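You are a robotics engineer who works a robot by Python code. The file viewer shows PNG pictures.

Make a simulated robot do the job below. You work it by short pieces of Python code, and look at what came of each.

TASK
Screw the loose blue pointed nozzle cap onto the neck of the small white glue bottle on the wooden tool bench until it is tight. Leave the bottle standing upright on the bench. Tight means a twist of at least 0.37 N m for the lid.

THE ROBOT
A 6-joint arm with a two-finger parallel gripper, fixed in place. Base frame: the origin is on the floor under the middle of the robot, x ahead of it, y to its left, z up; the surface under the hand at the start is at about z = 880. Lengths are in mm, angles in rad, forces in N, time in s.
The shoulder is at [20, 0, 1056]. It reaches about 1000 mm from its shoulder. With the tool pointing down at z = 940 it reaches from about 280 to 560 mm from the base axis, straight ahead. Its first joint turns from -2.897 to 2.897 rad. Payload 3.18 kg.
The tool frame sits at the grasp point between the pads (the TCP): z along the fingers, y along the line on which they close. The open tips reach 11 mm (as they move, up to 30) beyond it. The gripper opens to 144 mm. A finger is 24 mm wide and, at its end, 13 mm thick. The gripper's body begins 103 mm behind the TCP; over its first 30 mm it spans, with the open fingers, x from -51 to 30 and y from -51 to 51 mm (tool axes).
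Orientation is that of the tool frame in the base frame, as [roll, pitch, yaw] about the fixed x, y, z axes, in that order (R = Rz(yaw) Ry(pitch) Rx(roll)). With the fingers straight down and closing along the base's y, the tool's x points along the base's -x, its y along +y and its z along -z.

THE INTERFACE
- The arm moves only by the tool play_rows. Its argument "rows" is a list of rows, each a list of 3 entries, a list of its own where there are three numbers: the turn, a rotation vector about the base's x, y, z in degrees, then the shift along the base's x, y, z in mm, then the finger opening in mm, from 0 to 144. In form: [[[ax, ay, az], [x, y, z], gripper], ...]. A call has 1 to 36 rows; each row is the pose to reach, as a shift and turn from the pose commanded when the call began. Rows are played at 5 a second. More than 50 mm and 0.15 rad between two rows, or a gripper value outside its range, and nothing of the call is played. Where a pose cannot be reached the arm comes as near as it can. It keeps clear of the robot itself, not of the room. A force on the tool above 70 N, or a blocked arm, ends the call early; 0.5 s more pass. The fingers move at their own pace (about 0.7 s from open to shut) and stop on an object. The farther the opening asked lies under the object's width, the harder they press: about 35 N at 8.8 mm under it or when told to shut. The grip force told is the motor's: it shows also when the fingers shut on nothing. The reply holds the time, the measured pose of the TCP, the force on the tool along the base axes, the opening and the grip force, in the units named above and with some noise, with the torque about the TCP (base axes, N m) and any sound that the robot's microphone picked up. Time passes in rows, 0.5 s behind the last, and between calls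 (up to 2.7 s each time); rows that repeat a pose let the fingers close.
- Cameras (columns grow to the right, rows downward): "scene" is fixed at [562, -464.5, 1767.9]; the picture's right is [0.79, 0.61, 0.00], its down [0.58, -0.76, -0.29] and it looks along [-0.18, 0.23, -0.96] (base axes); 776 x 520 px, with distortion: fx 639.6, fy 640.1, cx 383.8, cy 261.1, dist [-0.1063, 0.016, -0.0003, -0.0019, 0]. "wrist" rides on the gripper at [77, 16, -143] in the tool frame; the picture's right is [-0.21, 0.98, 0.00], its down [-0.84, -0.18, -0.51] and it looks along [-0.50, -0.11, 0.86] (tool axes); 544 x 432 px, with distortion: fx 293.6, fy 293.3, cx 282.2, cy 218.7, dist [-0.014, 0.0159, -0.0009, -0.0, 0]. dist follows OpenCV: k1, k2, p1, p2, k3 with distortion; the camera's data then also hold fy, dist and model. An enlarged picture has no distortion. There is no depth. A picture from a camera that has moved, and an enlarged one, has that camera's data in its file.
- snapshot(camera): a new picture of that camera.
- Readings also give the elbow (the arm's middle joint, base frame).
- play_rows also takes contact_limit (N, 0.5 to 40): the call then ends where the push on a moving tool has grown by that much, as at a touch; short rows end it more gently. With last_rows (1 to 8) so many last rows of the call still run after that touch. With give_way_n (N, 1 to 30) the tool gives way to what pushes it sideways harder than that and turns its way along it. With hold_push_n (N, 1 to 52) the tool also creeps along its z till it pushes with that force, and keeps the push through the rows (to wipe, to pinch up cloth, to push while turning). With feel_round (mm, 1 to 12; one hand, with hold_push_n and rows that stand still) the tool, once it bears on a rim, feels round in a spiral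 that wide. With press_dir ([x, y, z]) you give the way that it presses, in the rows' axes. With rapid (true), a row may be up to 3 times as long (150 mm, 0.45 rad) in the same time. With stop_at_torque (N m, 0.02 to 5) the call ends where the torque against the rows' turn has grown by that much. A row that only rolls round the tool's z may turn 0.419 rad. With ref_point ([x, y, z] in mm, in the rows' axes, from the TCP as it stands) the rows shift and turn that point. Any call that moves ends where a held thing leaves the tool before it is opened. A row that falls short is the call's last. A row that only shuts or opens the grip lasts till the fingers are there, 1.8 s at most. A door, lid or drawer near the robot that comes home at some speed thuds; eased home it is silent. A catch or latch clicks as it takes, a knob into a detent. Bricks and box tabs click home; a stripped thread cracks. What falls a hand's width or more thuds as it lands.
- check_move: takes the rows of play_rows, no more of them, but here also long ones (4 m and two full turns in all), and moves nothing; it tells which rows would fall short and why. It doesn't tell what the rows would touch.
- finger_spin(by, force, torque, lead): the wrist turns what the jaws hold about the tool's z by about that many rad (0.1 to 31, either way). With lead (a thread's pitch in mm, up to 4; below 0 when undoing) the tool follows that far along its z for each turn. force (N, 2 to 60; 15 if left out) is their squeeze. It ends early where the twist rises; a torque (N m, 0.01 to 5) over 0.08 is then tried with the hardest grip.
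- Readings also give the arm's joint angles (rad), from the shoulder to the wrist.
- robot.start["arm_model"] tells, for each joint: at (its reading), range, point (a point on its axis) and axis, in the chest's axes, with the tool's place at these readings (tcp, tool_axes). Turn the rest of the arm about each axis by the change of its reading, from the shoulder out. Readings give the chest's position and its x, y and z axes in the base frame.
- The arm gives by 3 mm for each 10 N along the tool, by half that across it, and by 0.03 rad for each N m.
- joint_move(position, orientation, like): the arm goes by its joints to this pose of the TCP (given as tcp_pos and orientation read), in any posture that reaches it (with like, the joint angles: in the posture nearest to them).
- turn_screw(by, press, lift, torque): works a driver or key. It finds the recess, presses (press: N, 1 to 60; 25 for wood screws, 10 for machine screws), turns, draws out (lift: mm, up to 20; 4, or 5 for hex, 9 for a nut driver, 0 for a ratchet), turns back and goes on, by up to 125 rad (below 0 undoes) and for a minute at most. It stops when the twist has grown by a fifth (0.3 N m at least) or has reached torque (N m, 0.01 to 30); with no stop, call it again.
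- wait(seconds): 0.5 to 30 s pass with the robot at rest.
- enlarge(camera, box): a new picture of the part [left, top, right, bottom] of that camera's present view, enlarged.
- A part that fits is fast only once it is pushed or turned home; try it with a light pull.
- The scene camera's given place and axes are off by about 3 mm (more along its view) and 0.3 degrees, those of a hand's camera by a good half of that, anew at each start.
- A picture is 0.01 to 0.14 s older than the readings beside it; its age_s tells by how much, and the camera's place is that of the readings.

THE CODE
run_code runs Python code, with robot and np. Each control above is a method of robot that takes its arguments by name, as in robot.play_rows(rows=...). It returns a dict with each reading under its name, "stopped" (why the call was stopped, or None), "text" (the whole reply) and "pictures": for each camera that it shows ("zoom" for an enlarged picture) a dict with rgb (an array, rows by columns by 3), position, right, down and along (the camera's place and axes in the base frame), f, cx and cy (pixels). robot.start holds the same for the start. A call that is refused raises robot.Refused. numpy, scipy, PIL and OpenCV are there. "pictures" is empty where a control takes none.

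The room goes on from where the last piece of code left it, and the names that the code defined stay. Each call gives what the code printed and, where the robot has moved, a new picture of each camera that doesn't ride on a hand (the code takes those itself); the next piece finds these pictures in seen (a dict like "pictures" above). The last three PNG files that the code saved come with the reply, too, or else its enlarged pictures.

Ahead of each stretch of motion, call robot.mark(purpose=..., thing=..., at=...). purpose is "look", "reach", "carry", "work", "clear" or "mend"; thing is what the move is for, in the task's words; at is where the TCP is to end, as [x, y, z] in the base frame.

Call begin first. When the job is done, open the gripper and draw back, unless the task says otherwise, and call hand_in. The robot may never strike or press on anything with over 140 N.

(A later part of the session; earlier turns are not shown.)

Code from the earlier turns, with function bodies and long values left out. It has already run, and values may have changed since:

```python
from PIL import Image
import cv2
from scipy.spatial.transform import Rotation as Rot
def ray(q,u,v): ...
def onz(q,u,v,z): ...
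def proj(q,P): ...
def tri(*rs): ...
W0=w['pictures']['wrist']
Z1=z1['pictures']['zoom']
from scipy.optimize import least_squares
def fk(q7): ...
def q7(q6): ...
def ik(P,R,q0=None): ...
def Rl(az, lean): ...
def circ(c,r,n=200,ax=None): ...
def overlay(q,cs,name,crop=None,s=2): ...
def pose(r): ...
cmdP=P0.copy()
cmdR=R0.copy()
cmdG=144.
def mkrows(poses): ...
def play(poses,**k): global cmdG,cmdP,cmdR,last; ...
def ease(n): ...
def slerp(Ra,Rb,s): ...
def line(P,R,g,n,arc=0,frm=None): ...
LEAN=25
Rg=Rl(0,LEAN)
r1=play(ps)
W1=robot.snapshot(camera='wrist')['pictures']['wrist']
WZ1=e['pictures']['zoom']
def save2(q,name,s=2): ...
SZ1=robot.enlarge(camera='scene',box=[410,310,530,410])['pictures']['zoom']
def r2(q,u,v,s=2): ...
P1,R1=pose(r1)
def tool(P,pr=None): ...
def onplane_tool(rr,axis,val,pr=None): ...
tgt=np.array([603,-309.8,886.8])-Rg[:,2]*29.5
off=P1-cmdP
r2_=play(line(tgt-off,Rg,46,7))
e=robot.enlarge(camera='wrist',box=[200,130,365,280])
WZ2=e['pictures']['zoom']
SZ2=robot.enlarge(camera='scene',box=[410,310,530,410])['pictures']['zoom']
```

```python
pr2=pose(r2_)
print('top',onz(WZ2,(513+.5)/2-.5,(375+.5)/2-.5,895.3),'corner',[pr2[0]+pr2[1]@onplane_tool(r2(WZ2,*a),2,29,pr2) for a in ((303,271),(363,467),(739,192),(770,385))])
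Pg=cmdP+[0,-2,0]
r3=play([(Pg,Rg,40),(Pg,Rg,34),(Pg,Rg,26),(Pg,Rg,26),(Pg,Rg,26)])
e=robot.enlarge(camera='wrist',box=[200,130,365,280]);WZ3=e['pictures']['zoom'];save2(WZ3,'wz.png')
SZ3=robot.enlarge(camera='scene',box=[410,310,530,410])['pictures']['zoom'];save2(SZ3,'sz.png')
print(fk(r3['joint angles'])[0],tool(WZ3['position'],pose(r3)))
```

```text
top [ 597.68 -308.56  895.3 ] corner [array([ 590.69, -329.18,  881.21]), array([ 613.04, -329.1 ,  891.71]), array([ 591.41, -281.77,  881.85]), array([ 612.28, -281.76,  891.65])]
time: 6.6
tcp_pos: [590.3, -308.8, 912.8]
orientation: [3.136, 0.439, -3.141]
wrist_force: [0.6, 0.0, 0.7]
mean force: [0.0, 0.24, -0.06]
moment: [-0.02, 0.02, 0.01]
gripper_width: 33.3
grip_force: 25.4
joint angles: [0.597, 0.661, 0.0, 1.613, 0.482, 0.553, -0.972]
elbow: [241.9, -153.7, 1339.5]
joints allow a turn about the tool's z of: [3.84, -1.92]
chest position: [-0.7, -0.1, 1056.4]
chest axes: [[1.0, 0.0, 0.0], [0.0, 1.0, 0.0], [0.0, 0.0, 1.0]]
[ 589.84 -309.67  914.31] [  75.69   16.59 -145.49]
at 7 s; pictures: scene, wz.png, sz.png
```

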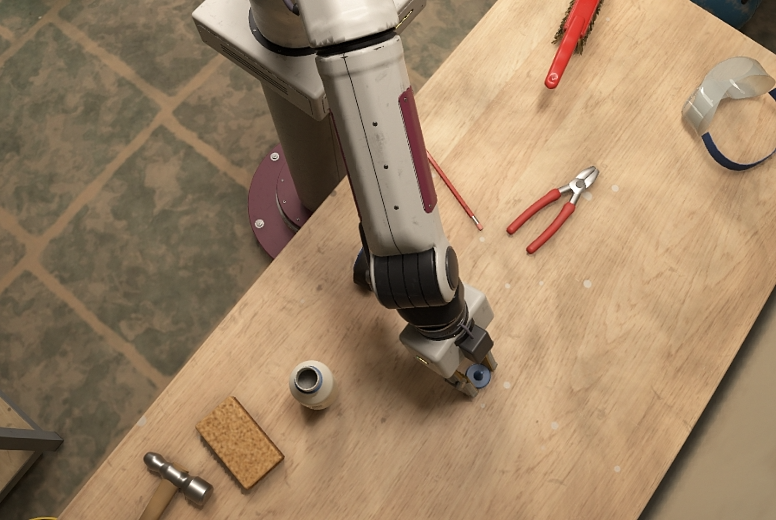

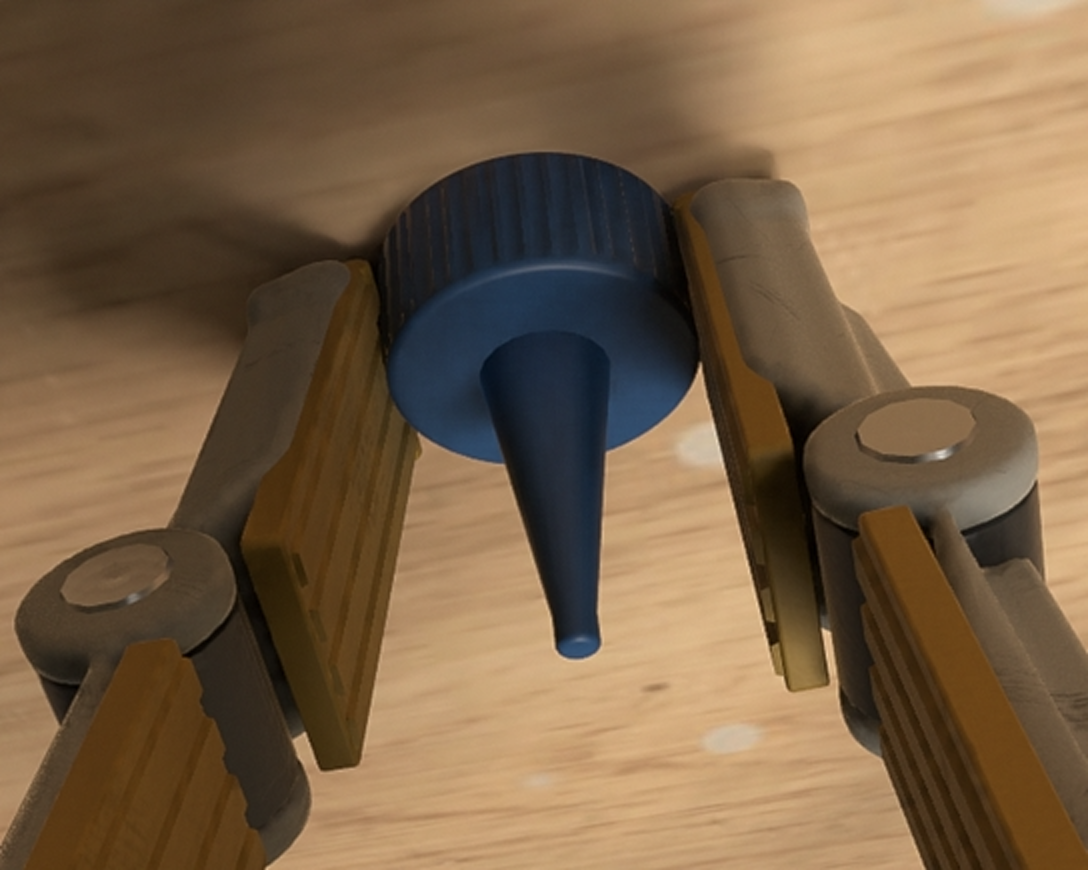

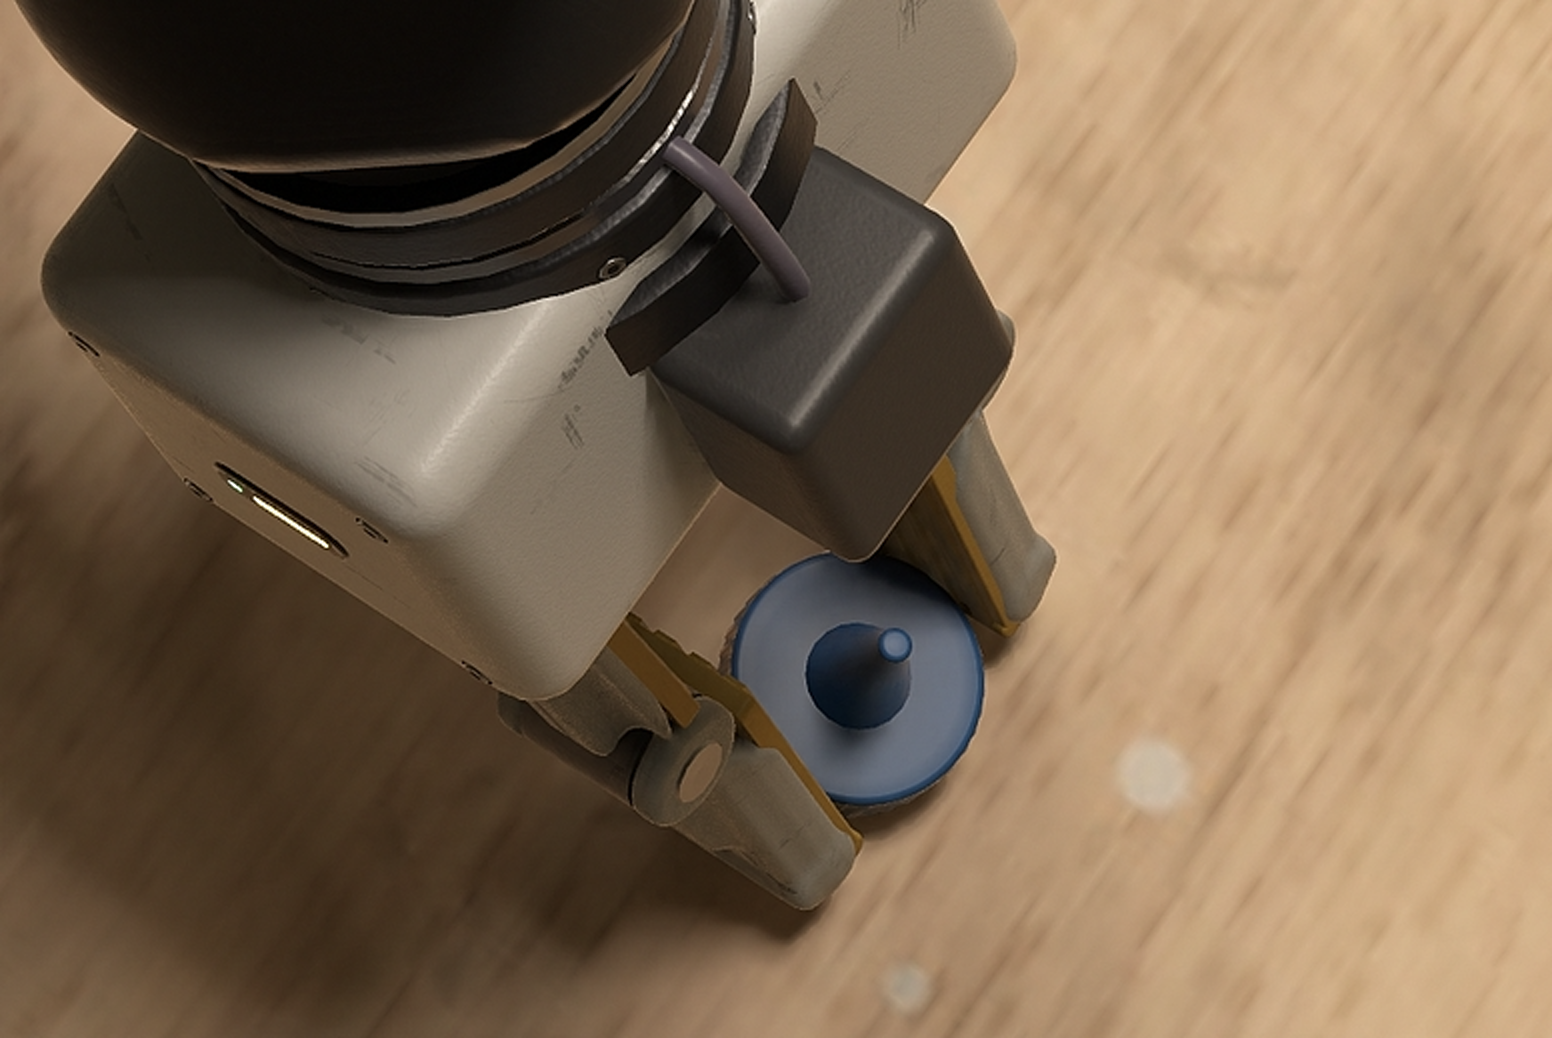

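```python
def Rz(a): return Rot.from_euler('z',a,degrees=True).as_matrix()
def bez(pts,R,g,n):
    out=[]
    for s in ease(n):
        q=[np.array(p,float) for p in pts]
        while len(q)>1: q=[a+(b-a)*s for a,b in zip(q[:-1],q[1:])]
        out.append((q[0],slerp(cmdR,R,s),cmdG+(g-cmdG)*s))
    return out
capB=Rg.T@np.array([8.2,0,-33.3])   # middle of the cap's lower rim, tool frame
off=np.array([1.5,0.3,-0.8])
for az in (2,0,-2,-4,-6):
    R=Rl(az,LEAN);H=np.array([435.5,-455.5,1028])-R@capB
    print(az,H,ik(H,R)[2],robot.check_move(rows=mkrows([(H-off,R,26)]))['text'])
```

```text
2 [ 427.3  -455.79 1061.3 ] -0.05966875769265534 would fall short: row 1 (row 1: joint 5 at its end (1 is at the shoulder); short by 21.0 mm and 0.017 rad; another posture of the arm reaches the last pose)
0 [ 427.3 -455.5 1061.3] -0.03869390809743822 would fall short: row 1 (row 1: joint 5 at its end (1 is at the shoulder); short by 12.0 mm and 0.0 rad; another posture of the arm reaches the last pose)
-2 [ 427.3  -455.21 1061.3 ] -0.018055266137367965 every row is in reach
-4 [ 427.32 -454.93 1061.3 ] 0.0022177421396678554 every row is in reach
-6 [ 427.34 -454.64 1061.3 ] 0.022092889026886997 every row is in reach
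at 7 s; pictures: scene
```

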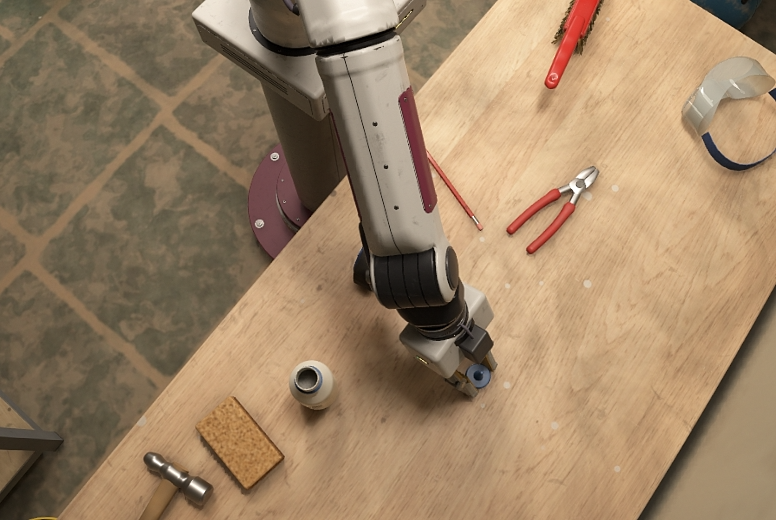

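```python
R=Rl(-5,LEAN);H=np.array([435.5,-455.5,1028])-R@capB-off
ps=bez([cmdP,cmdP+[0,0,130],H+[70,60,12],H],R,26,16)
ck=robot.check_move(rows=mkrows(ps))['text'];print(ck)
for P,Rr,g in ps: print(P+Rr@capB, round(float(np.linalg.norm((P+Rr@capB)[:2]-[435.5,-455.5])),1), round(ik(P,Rr)[2],3))
if 'every row' in ck:
    robot.mark(purpose='carry',thing='blue pointed nozzle cap',at=[427,-455,1033])
    r4=play(ps)
    W4=robot.snapshot(camera='wrist')['pictures']['wrist'];save2(W4,'w.png')
    WZ4=robot.enlarge(camera='wrist',box=[200,70,365,250])['pictures']['zoom'];save2(WZ4,'wz.png')
    SZ4=robot.enlarge(camera='scene',box=[262,325,362,425])['pictures']['zoom'];save2(SZ4,'sz.png')
```

```text
every row is in reach
[ 596.66 -311.04  885.45] 216.4 0.403
[ 596.19 -311.49  897.31] 215.8 0.38
[ 594.42 -313.13  914.58] 213.4 0.347
[ 590.35 -316.86  934.92] 207.8 0.305
[ 583.18 -323.39  956.1 ] 198.2 0.26
[ 572.52 -333.05  976.23] 183.8 0.214
[ 558.46 -345.74  993.89] 164.8 0.171
[ 541.61 -360.9  1008.2 ] 142.2 0.133
[ 522.92 -377.62 1018.8 ] 117.1 0.099
[ 503.62 -394.81 1025.81] 91.2 0.072
[ 484.94 -411.35 1029.69] 66.3 0.05
[ 468.04 -426.21 1031.15] 43.8 0.034
[ 453.87 -438.59 1031.01] 25.0 0.023
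[ 443.14 -447.91 1030.11] 10.8 0.015
[ 436.37 -453.76 1029.19] 1.9 0.011
[ 434.  -455.8 1028.8] 1.5 0.01
time: 10.2
tcp_pos: [427.9, -454.0, 1060.8]
orientation: [-3.14, 0.439, 3.057]
wrist_force: [0.0, -0.4, -0.1]
moment: [0.01, 0.01, 0.01]
gripper_width: 33.3
grip_force: 24.9
joint angles: [0.984, 0.456, 0.0, 1.499, 0.422, 0.946, -1.105]
elbow: [135.4, -172.7, 1392.7]
joints allow a turn about the tool's z of: [4.014, -1.92]
chest position: [-0.7, -0.1, 1056.4]
chest axes: [[1.0, 0.0, 0.0], [0.0, 1.0, 0.0], [0.0, 0.0, 1.0]]
at 10 s; pictures: scene, w.png, wz.png, sz.png
```

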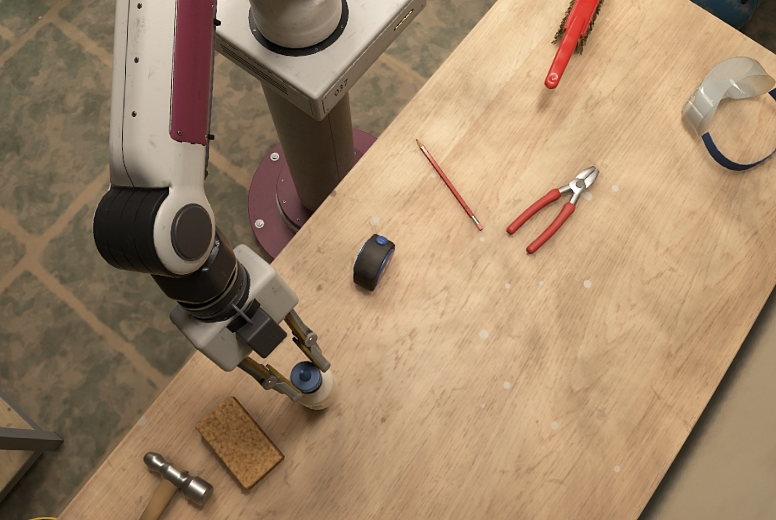

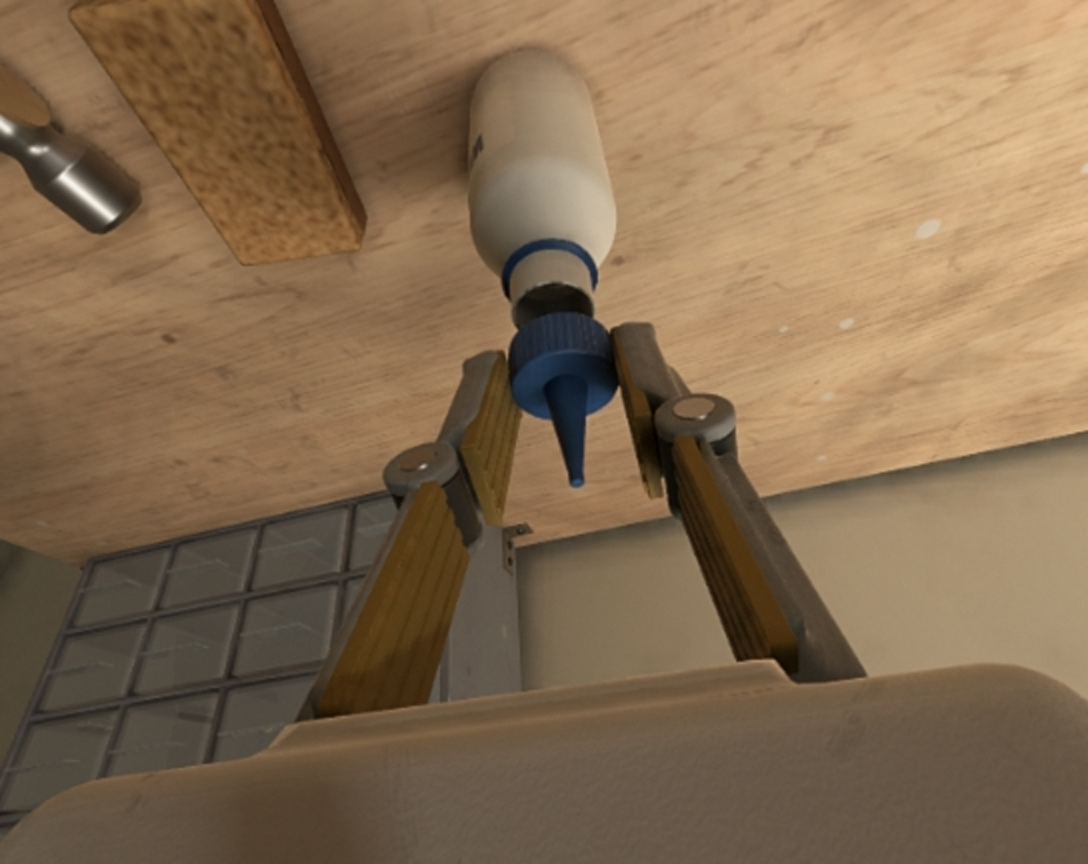

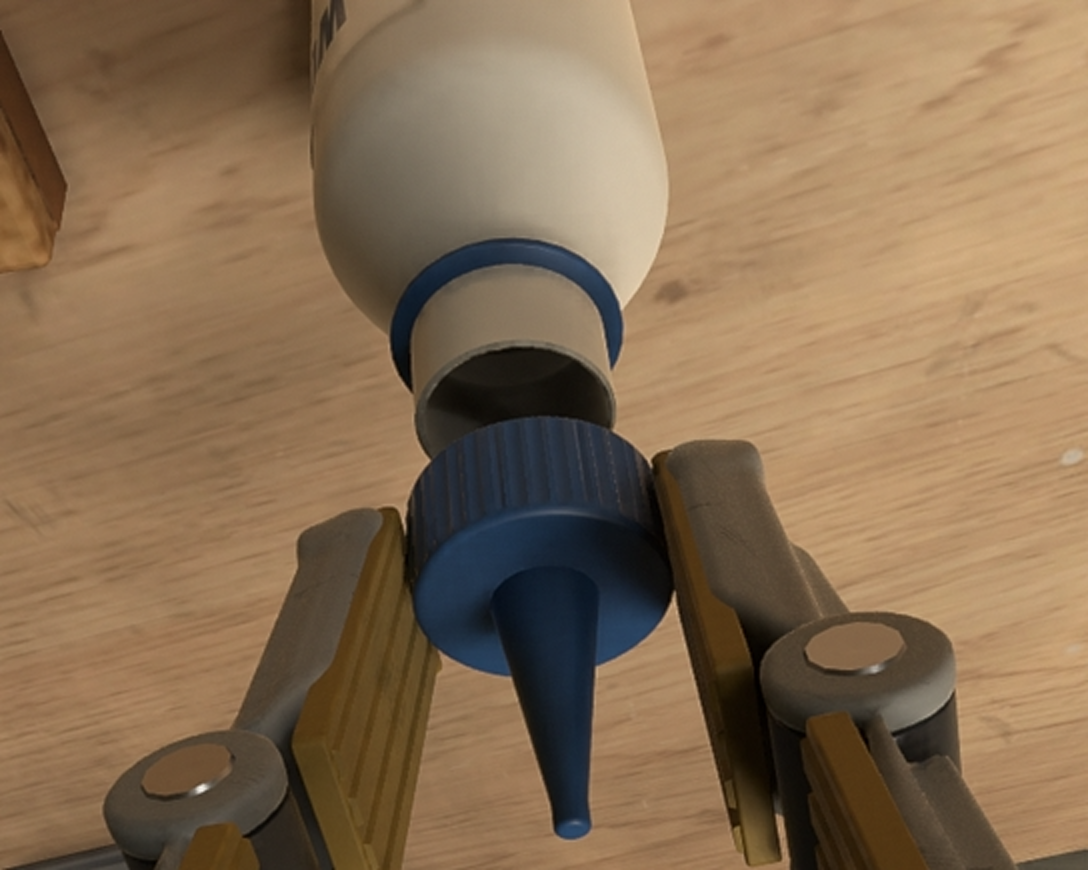

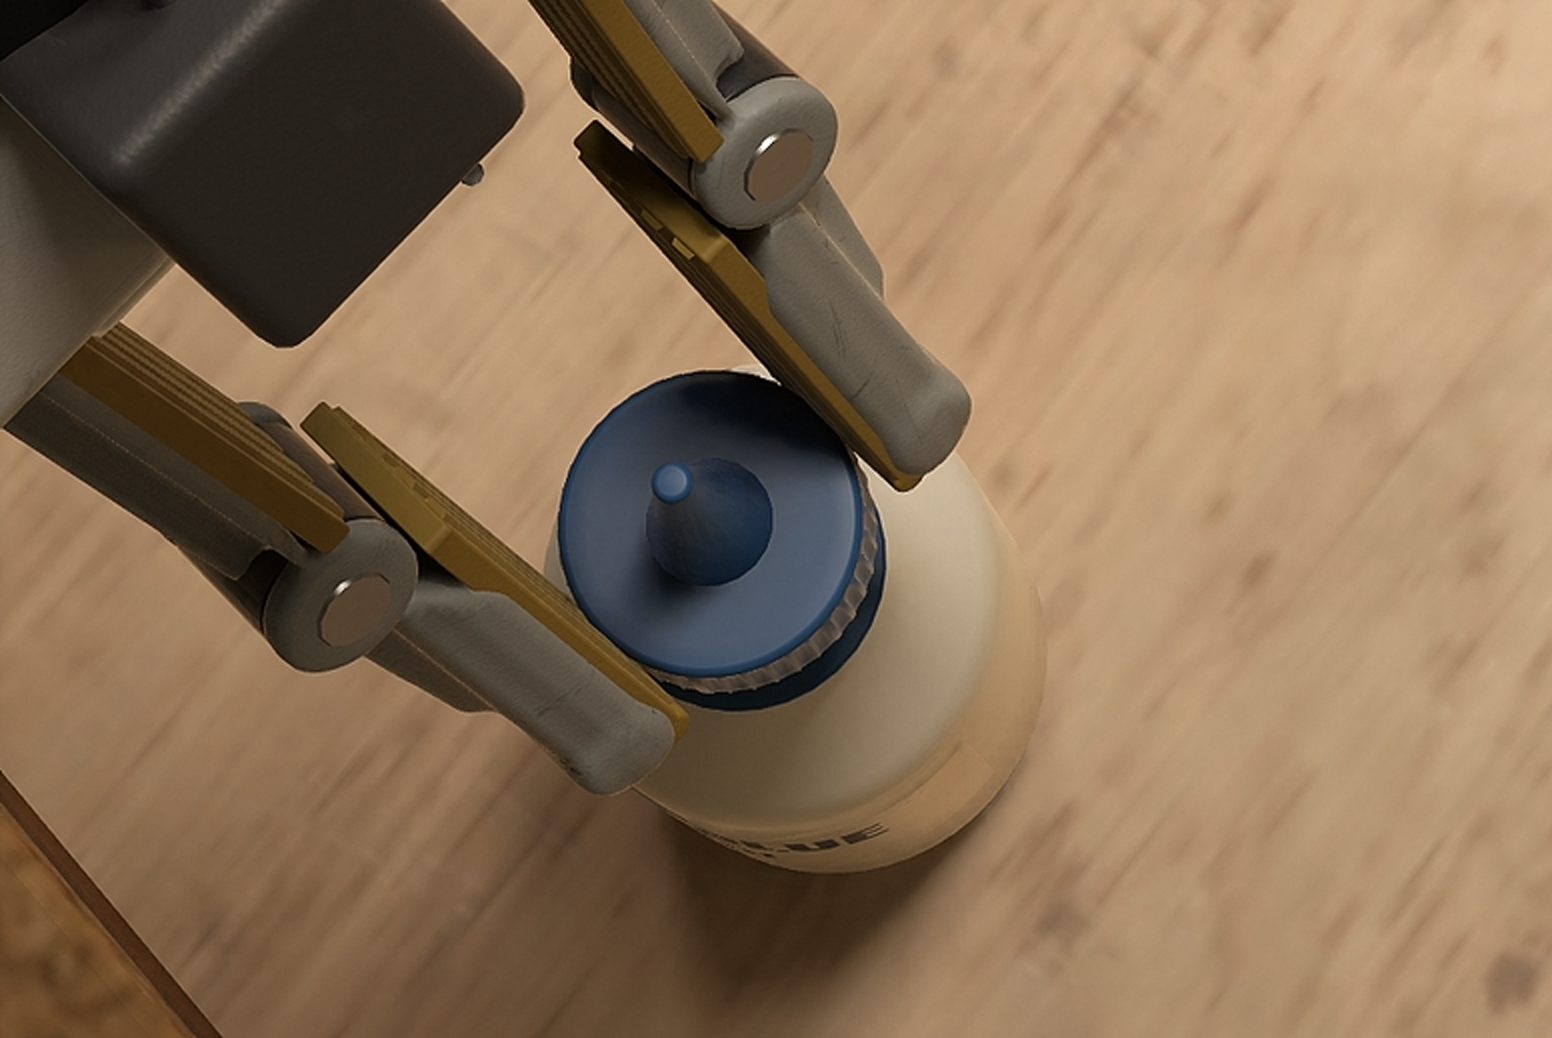

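```python
from scipy.ndimage import map_coordinates,gaussian_filter
def fitc(q,c,r,a0=0,a1=360,w=0.8,n=90,fixr=False,it=3,sign=0):
    im=gaussian_filter(q['rgb'].astype(float),(0.8,0.8,0));c=np.array(c,float)
    for k in range(it):
        pts=[];ds=np.linspace(-w,w,41)
        for a in np.radians(np.linspace(a0,a1,n)):
            d=np.array([np.cos(a),np.sin(a),0]);P=c+np.outer(r+ds,d);uv=proj(q,P)
            v=np.stack([map_coordinates(im[...,j],[uv[:,1],uv[:,0]],order=1) for j in range(3)],1)
            gv=np.gradient(v,axis=0)
            g=np.linalg.norm(gv,axis=1) if sign==0 else sign*gv.sum(1)
            pts.append(P[np.argmax(gaussian_filter(g,1.5))])
        pts=np.array(pts)
        s=least_squares(lambda x:np.linalg.norm(pts[:,:2]-x[:2],axis=1)-(r if fixr else x[2]),[c[0],c[1],r],loss='cauchy',f_scale=0.1)
        c[:2]=s.x[:2]
        if not fixr:r=s.x[2]
    return c,round(float(r),2),round(float(np.median(abs(s.fun))),3)
def rayto(q,P): 
    o=np.array(q['position'],float);d=P-o;return o,d/np.linalg.norm(d)
def onz2(q,u,v,z): return onz(q,(u+.5)/2-.5,(v+.5)/2-.5,z)
def atz(rr,z): return rr[0]+rr[1]*(z-rr[0][2])/rr[1][2]
nS=fitc(Z1,[436.4,-450.6,1008],14.1,w=.5);print('neck scene',nS)
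nW=fitc(WZ4,onz2(WZ4,515,418,1008),14,75,275,w=1.0);print('neck wrist',nW)
cS=fitc(SZ4,onz2(SZ4,709,523,1043),16.6,w=.6);print('cap scene',cS)
cW=fitc(WZ4,onz2(WZ4,542,592,1043),16.6,-110,100,w=1);print('cap wrist',cW)
tS=fitc(SZ4,onz2(SZ4,672,483,1077.5),2.2,w=.4);print('tip scene',tS)
rn=rayto(Z1,nS[0]);rc=rayto(SZ4,cS[0]);rt=rayto(SZ4,tS[0])
N=tri(rn,rayto(WZ4,nW[0]));Cc=tri(rc,rayto(WZ4,cW[0]));T=tri(rt,r2(WZ4,572,828))
print(N,Cc,T,sep='\n')
print('scene frame',atz(rn,N[0][2]),atz(rc,Cc[0][2]),atz(rt,T[0][2]))
nw=atz(rayto(WZ4,nW[0]),N[0][2]);cw=atz(rayto(WZ4,cW[0]),Cc[0][2]);print('wrist frame',nw,cw,atz(r2(WZ4,572,828),T[0][2]))
overlay(WZ4,[circ(nw,14),circ(nw-[0,0,15],14),circ(nw-[0,0,16],16.8),circ(cw,16.6),circ(cw-[0,0,15],16.8)],'o1.png',[160,90,380,350],4)
overlay(SZ4,[circ(cS[0],cS[1]),circ(tS[0],tS[1],40)],'o2.png',[260,160,470,370],4)
overlay(Z1,[circ(nS[0],nS[1])],'o3.png',[260,120,470,330],4)
```

```text
neck scene (array([ 436.05, -450.52, 1008.  ]), 14.07, 0.029)
neck wrist (array([ 439.88, -455.93, 1008.  ]), 14.22, 0.149)
cap scene (array([ 438.87, -449.99, 1043.  ]), 16.77, 0.035)
cap wrist (array([ 437.45, -454.29, 1043.  ]), 16.84, 0.076)
tip scene (array([ 438.71, -449.87, 1077.5 ]), 1.62, 0.039)
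(array([ 436.31, -452.84, 1012.28]), [2.2799814235599585, 2.2799814235600184])
(array([ 438.36, -452.19, 1042.57]), [2.2476011489042294, 2.247601148904334])
(array([ 438.22, -451.98, 1077.11]), [2.1610456191106446, 2.1610456191109257])
scene frame [ 436.76 -450.6  1012.28] [ 438.8  -449.98 1042.57] [ 438.64 -449.86 1077.11]
wrist frame [ 435.9  -455.08 1012.28] [ 437.97 -454.4  1042.57] [ 437.85 -454.11 1077.11]
at 10 s; pictures: o1.png, o2.png, o3.png
```

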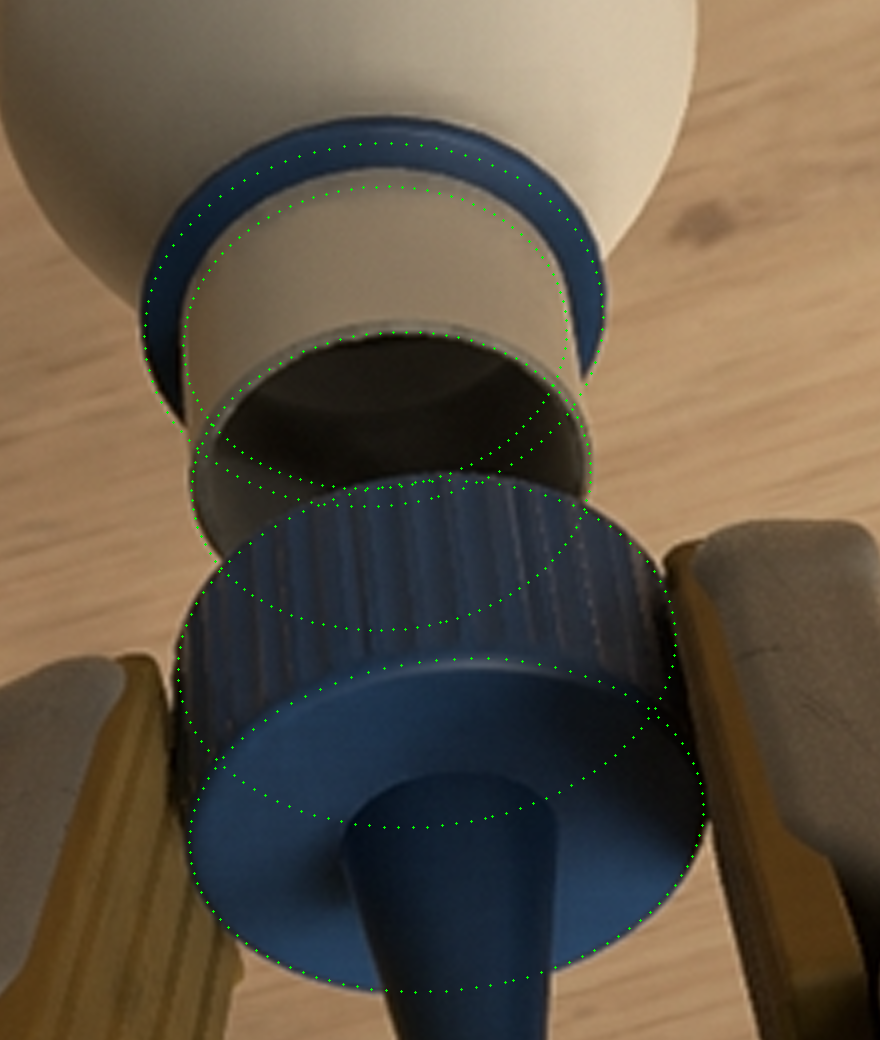

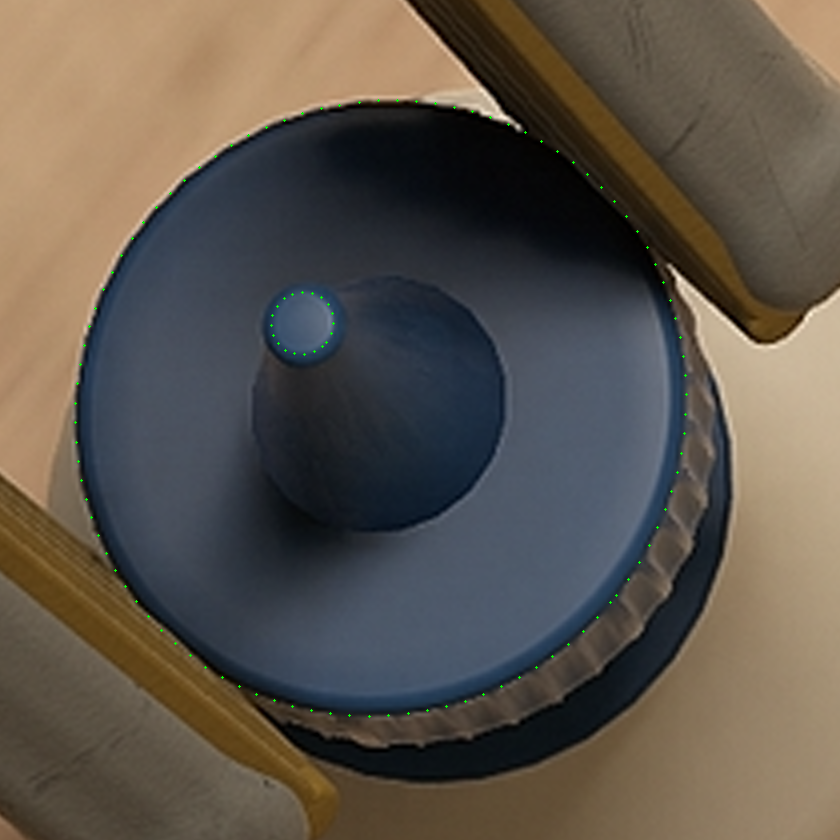

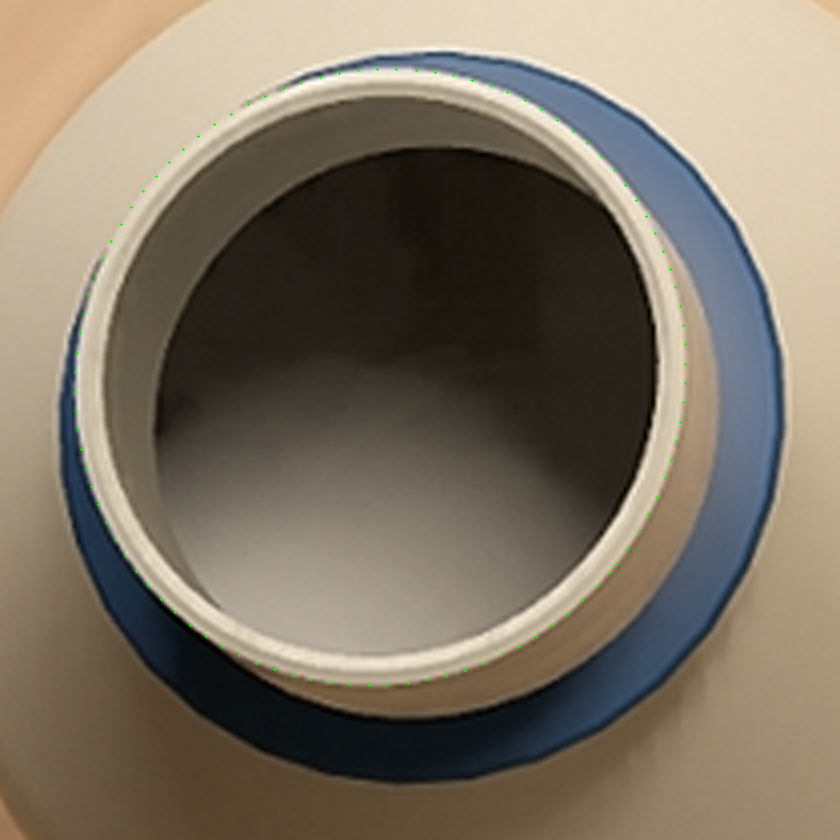

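```python
NS=atz(rn,1011.3)   # neck top in the scene camera's frame
def look(guess,save=True):
    global WZ,SZ
    WZ=robot.enlarge(camera='wrist',box=[210,100,355,250])['pictures']['zoom']
    SZ=robot.enlarge(camera='scene',box=[272,338,352,424])['pictures']['zoom']
    c=fitc(SZ,guess,16.75,w=2.0,fixr=True,it=2)
    c=fitc(SZ,c[0],16.75,w=.5)
    if save:
        save2(WZ,'wz.png');overlay(SZ,[circ(c[0],c[1],100)],'sz.png')
    print('cap top',c,'off axis',c[0][:2]-NS[:2]);return c
r5=play(line(cmdP+[-2.2,-0.6,-13],cmdR,26,5))
c=look([436.6,-450.6,1029.6])
```

```text
time: 11.6
tcp_pos: [424.5, -455.2, 1047.6]
orientation: [-3.14, 0.439, 3.055]
wrist_force: [0.1, -0.4, 0.0]
moment: [0.01, 0.0, 0.0]
gripper_width: 33.3
grip_force: 25.3
joint angles: [0.988, 0.461, 0.0, 1.532, 0.435, 0.911, -1.129]
elbow: [132.8, -174.3, 1391.4]
joints allow a turn about the tool's z of: [4.014, -1.745]
chest position: [-0.7, -0.1, 1056.4]
chest axes: [[1.0, 0.0, 0.0], [0.0, 1.0, 0.0], [0.0, 0.0, 1.0]]
cap top (array([ 435.46, -449.98, 1029.6 ]), 16.76, 0.026) off axis [-1.14  0.6 ]
at 12 s; pictures: scene, wz.png, sz.png
```

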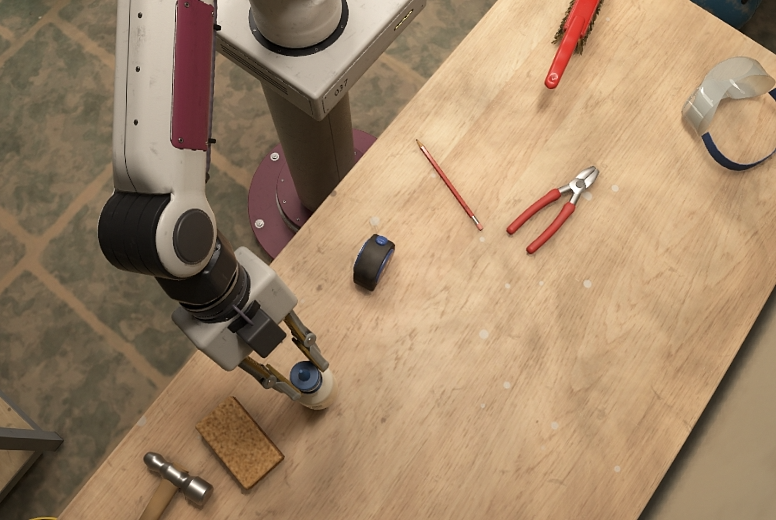

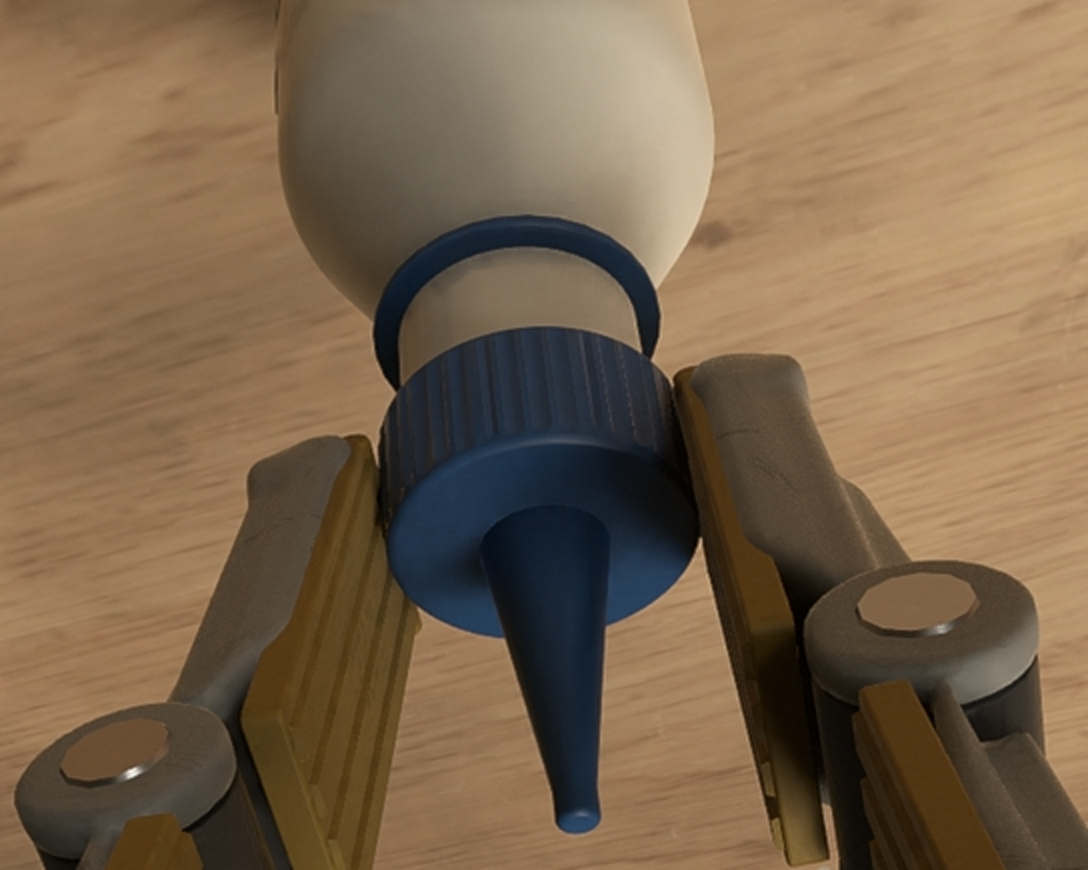

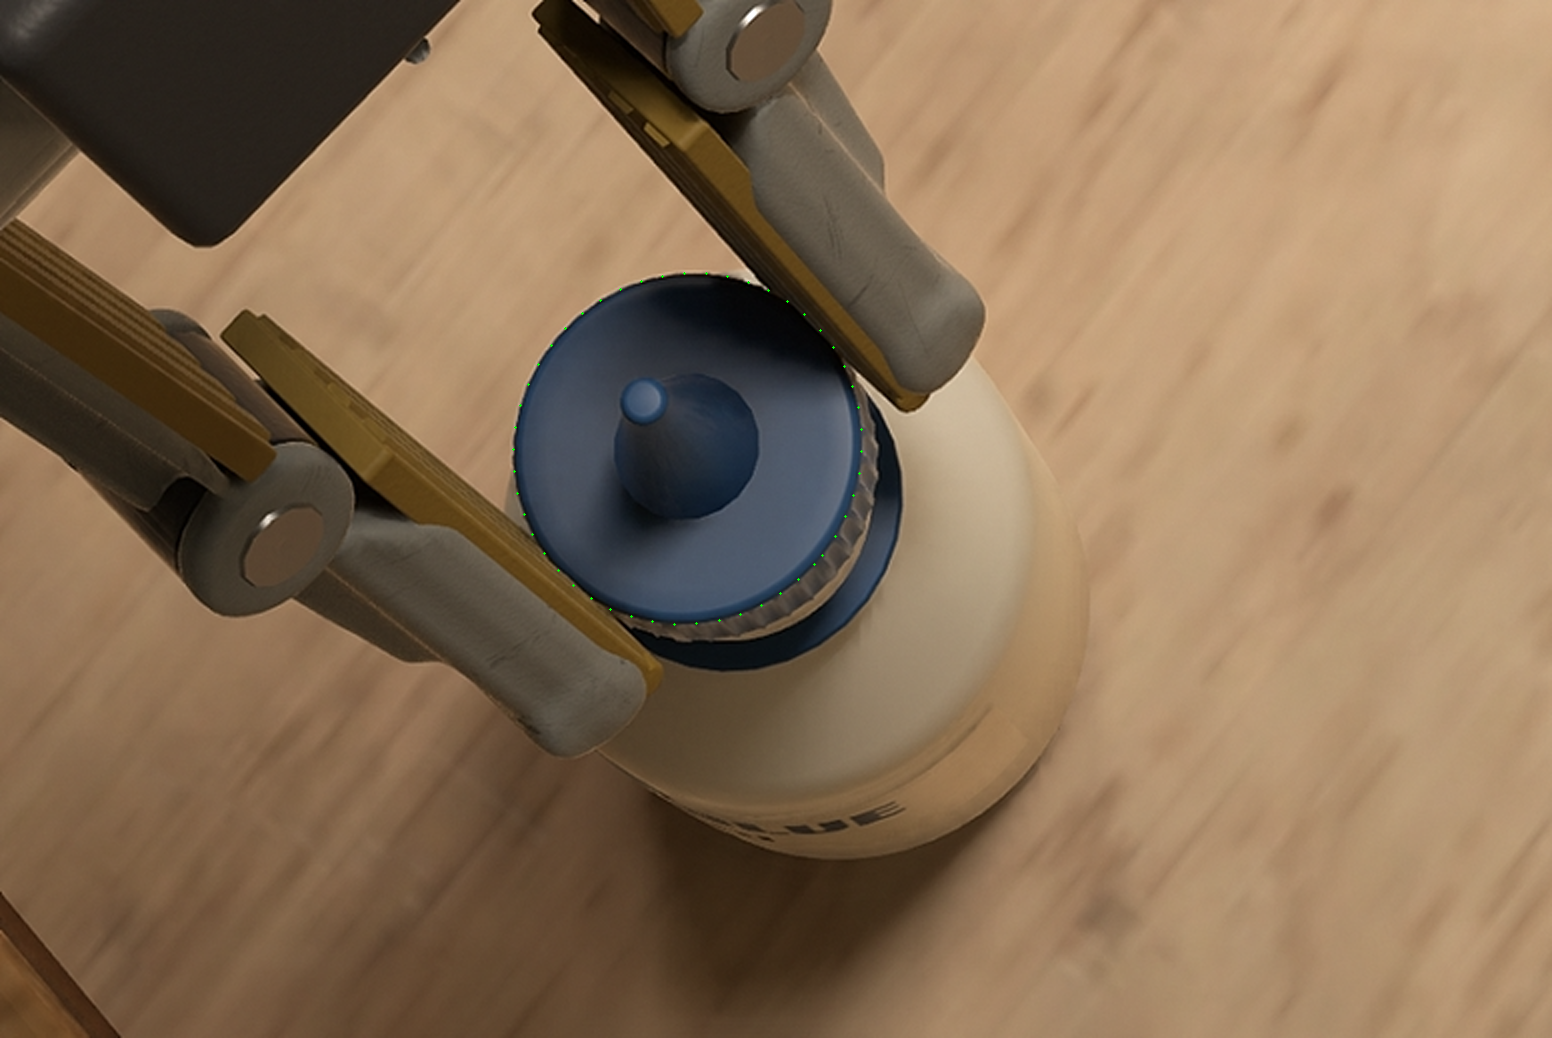

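```python
camT=np.array([76.2,15.8,-143.3])
capT=(cw-WZ4['position'])@pose(r4)[1]+camT;print('cap top in tool',capT,'in base dirs',Rg@capT)
b=cmdP+[1.1,-0.6,0]
ps=[(b+[0,0,-d],cmdR,26) for d in (1,2,3.5,5,6.5,8,9.5,11,12.5,14,15.5,17)]
r6=play(ps,contact_limit=4)
zc=r6['tcp_pos'][2]-18.2
c=look([436.6,-450.6,zc])
```

```text
cap top in tool [-1.39 -0.73 22.01] in base dirs [ 10.56  -0.73 -19.36]
time: 14.5
tcp_pos: [426.4, -456.7, 1036.8]
orientation: [-3.14, 0.439, 3.055]
wrist_force: [-0.7, -0.6, 1.3]
moment: [0.03, 0.02, 0.0]
gripper_width: 33.3
grip_force: 24.8
joint angles: [0.99, 0.473, 0.0, 1.546, 0.443, 0.888, -1.145]
elbow: [136.3, -180.8, 1386.8]
joints allow a turn about the tool's z of: [4.014, -1.745]
chest position: [-0.7, -0.1, 1056.4]
chest axes: [[1.0, 0.0, 0.0], [0.0, 1.0, 0.0], [0.0, 0.0, 1.0]]
stopped in row 12: the force on the tool changed by as much as was asked; the commanded pose now lies on the row's line, as far along as the tool got
cap top (array([ 435.98, -451.24, 1018.6 ]), 16.76, 0.027) off axis [-0.62 -0.66]
at 15 s; pictures: scene, wz.png, sz.png
```

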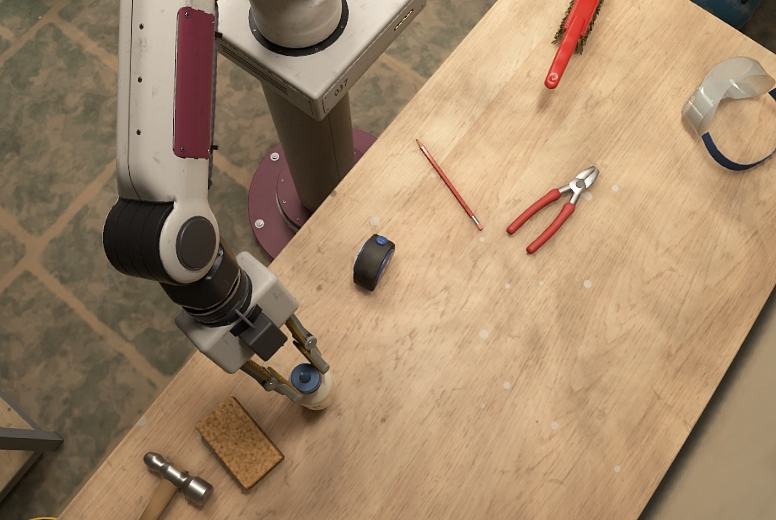

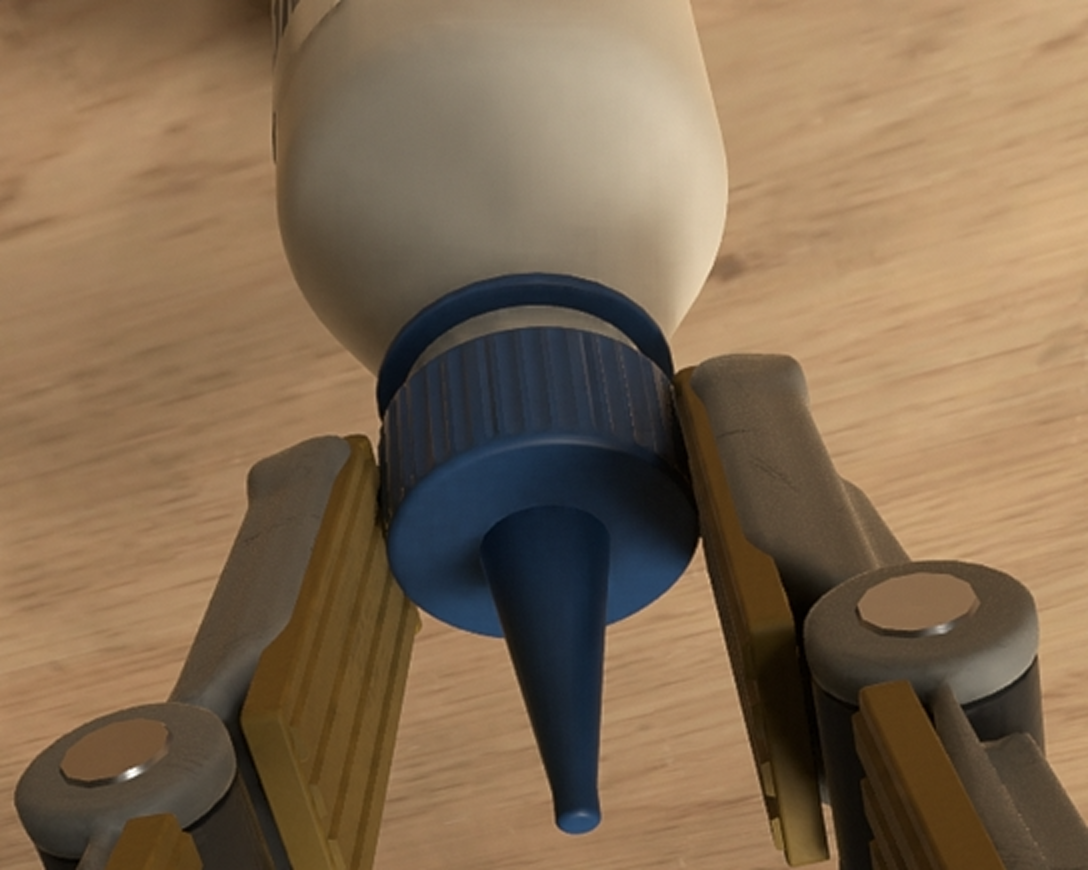

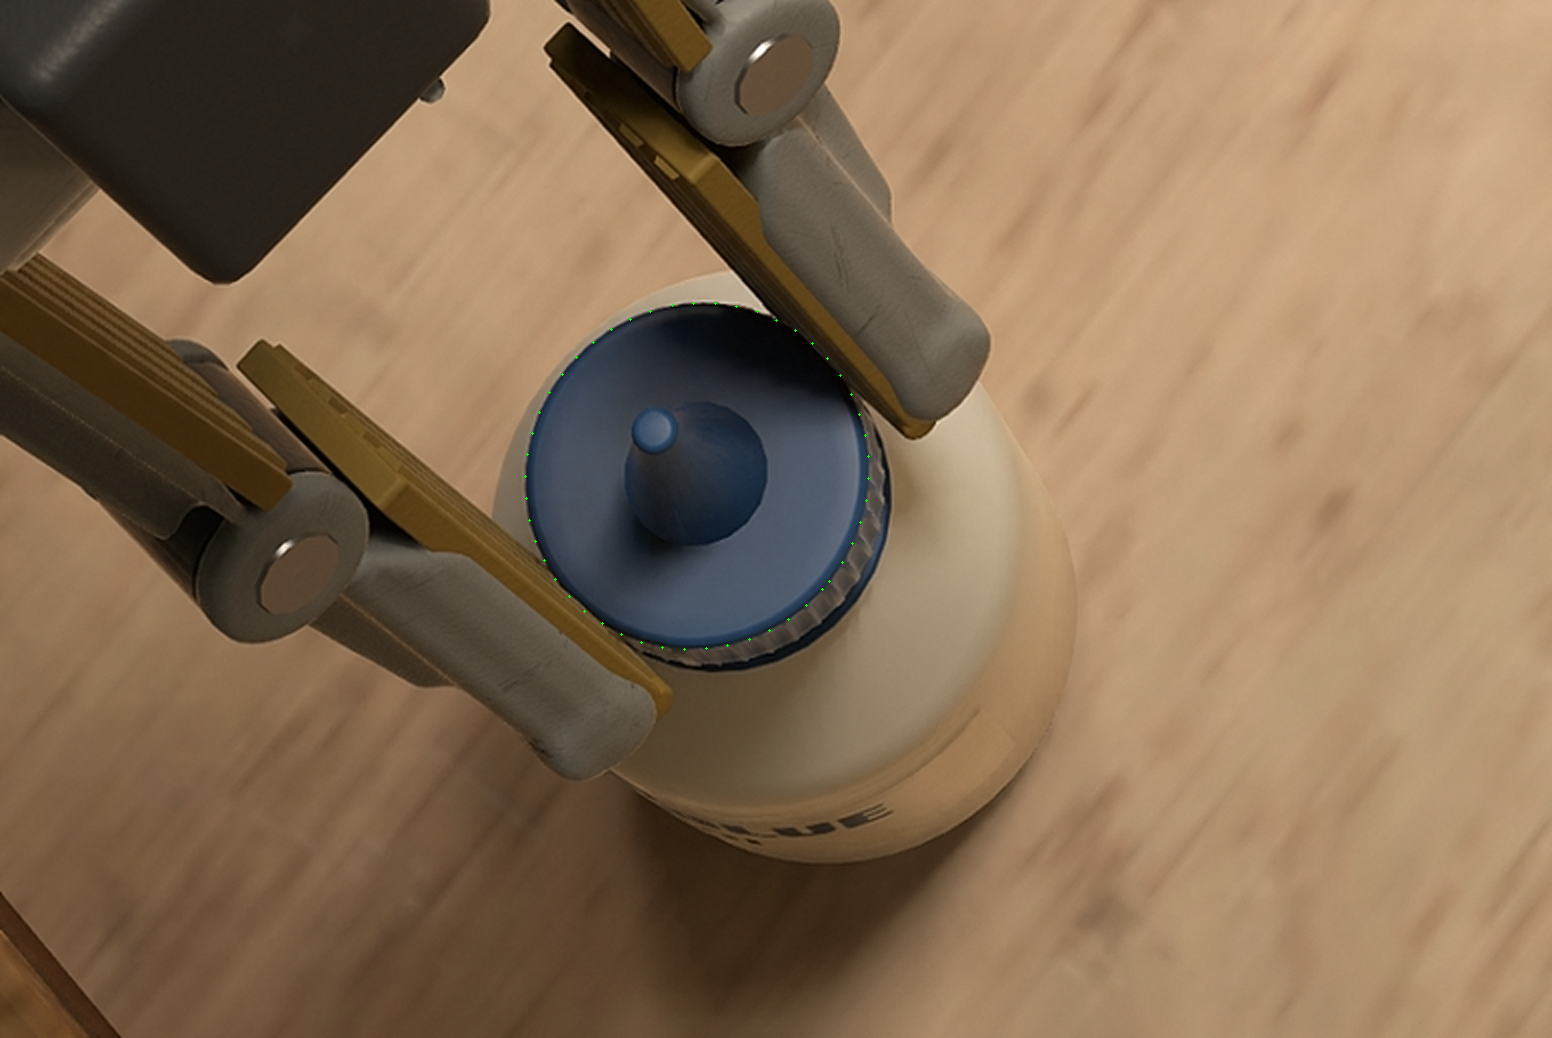

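```python
capT=Rg.T@np.array([10.0,0,-18.5])
cmdR=Rl(-5,LEAN);cmdP=np.array([425.9,-456.0,1036.7])   # commanded pose, in the measured frame
A=cmdP+cmdR@capT;print('axis/cap top',A)
def at(az,top,g): 
    R=Rl(az,LEAN);return (np.array(top,float)-R@capT,R,g)
ps=[at(-5,A-[0,0,1.5],26),at(-5,A-[0,0,3],26)]+[at(-5-90*s,A-[0,0,3+0.8*s],26) for s in ease(20)]
ck=robot.check_move(rows=mkrows(ps))['text'];print(ck)
if 'every row' in ck:
    robot.mark(purpose='work',thing='blue pointed nozzle cap',at=[float(x) for x in ps[-1][0]])
    r7=play(ps,stop_at_torque=0.2)
    c=look([436,-451.2,1017.8])
```

```text
axis/cap top [ 435.86 -456.87 1018.2 ]
every row is in reach
time: 19.2
tcp_pos: [437.6, -446.2, 1034.9]
orientation: [3.139, 0.442, 1.486]
wrist_force: [-0.7, 0.6, 7.5]
moment: [-0.07, -0.02, 0.04]
gripper_width: 33.3
grip_force: 24.7
joint angles: [0.663, 0.494, 0.0, 1.515, -0.459, 0.932, 1.232]
elbow: [194.5, -136.5, 1385.2]
joints allow a turn about the tool's z of: [1.745, -4.189]
chest position: [-0.8, 0.0, 1056.4]
chest axes: [[1.0, 0.0, 0.0001], [0.0, 1.0, -0.0001], [-0.0001, 0.0001, 1.0]]
cap top (array([ 437.67, -450.49, 1017.8 ]), 16.75, 0.049) off axis [1.07 0.09]
at 19 s; pictures: scene, wz.png, sz.png
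```

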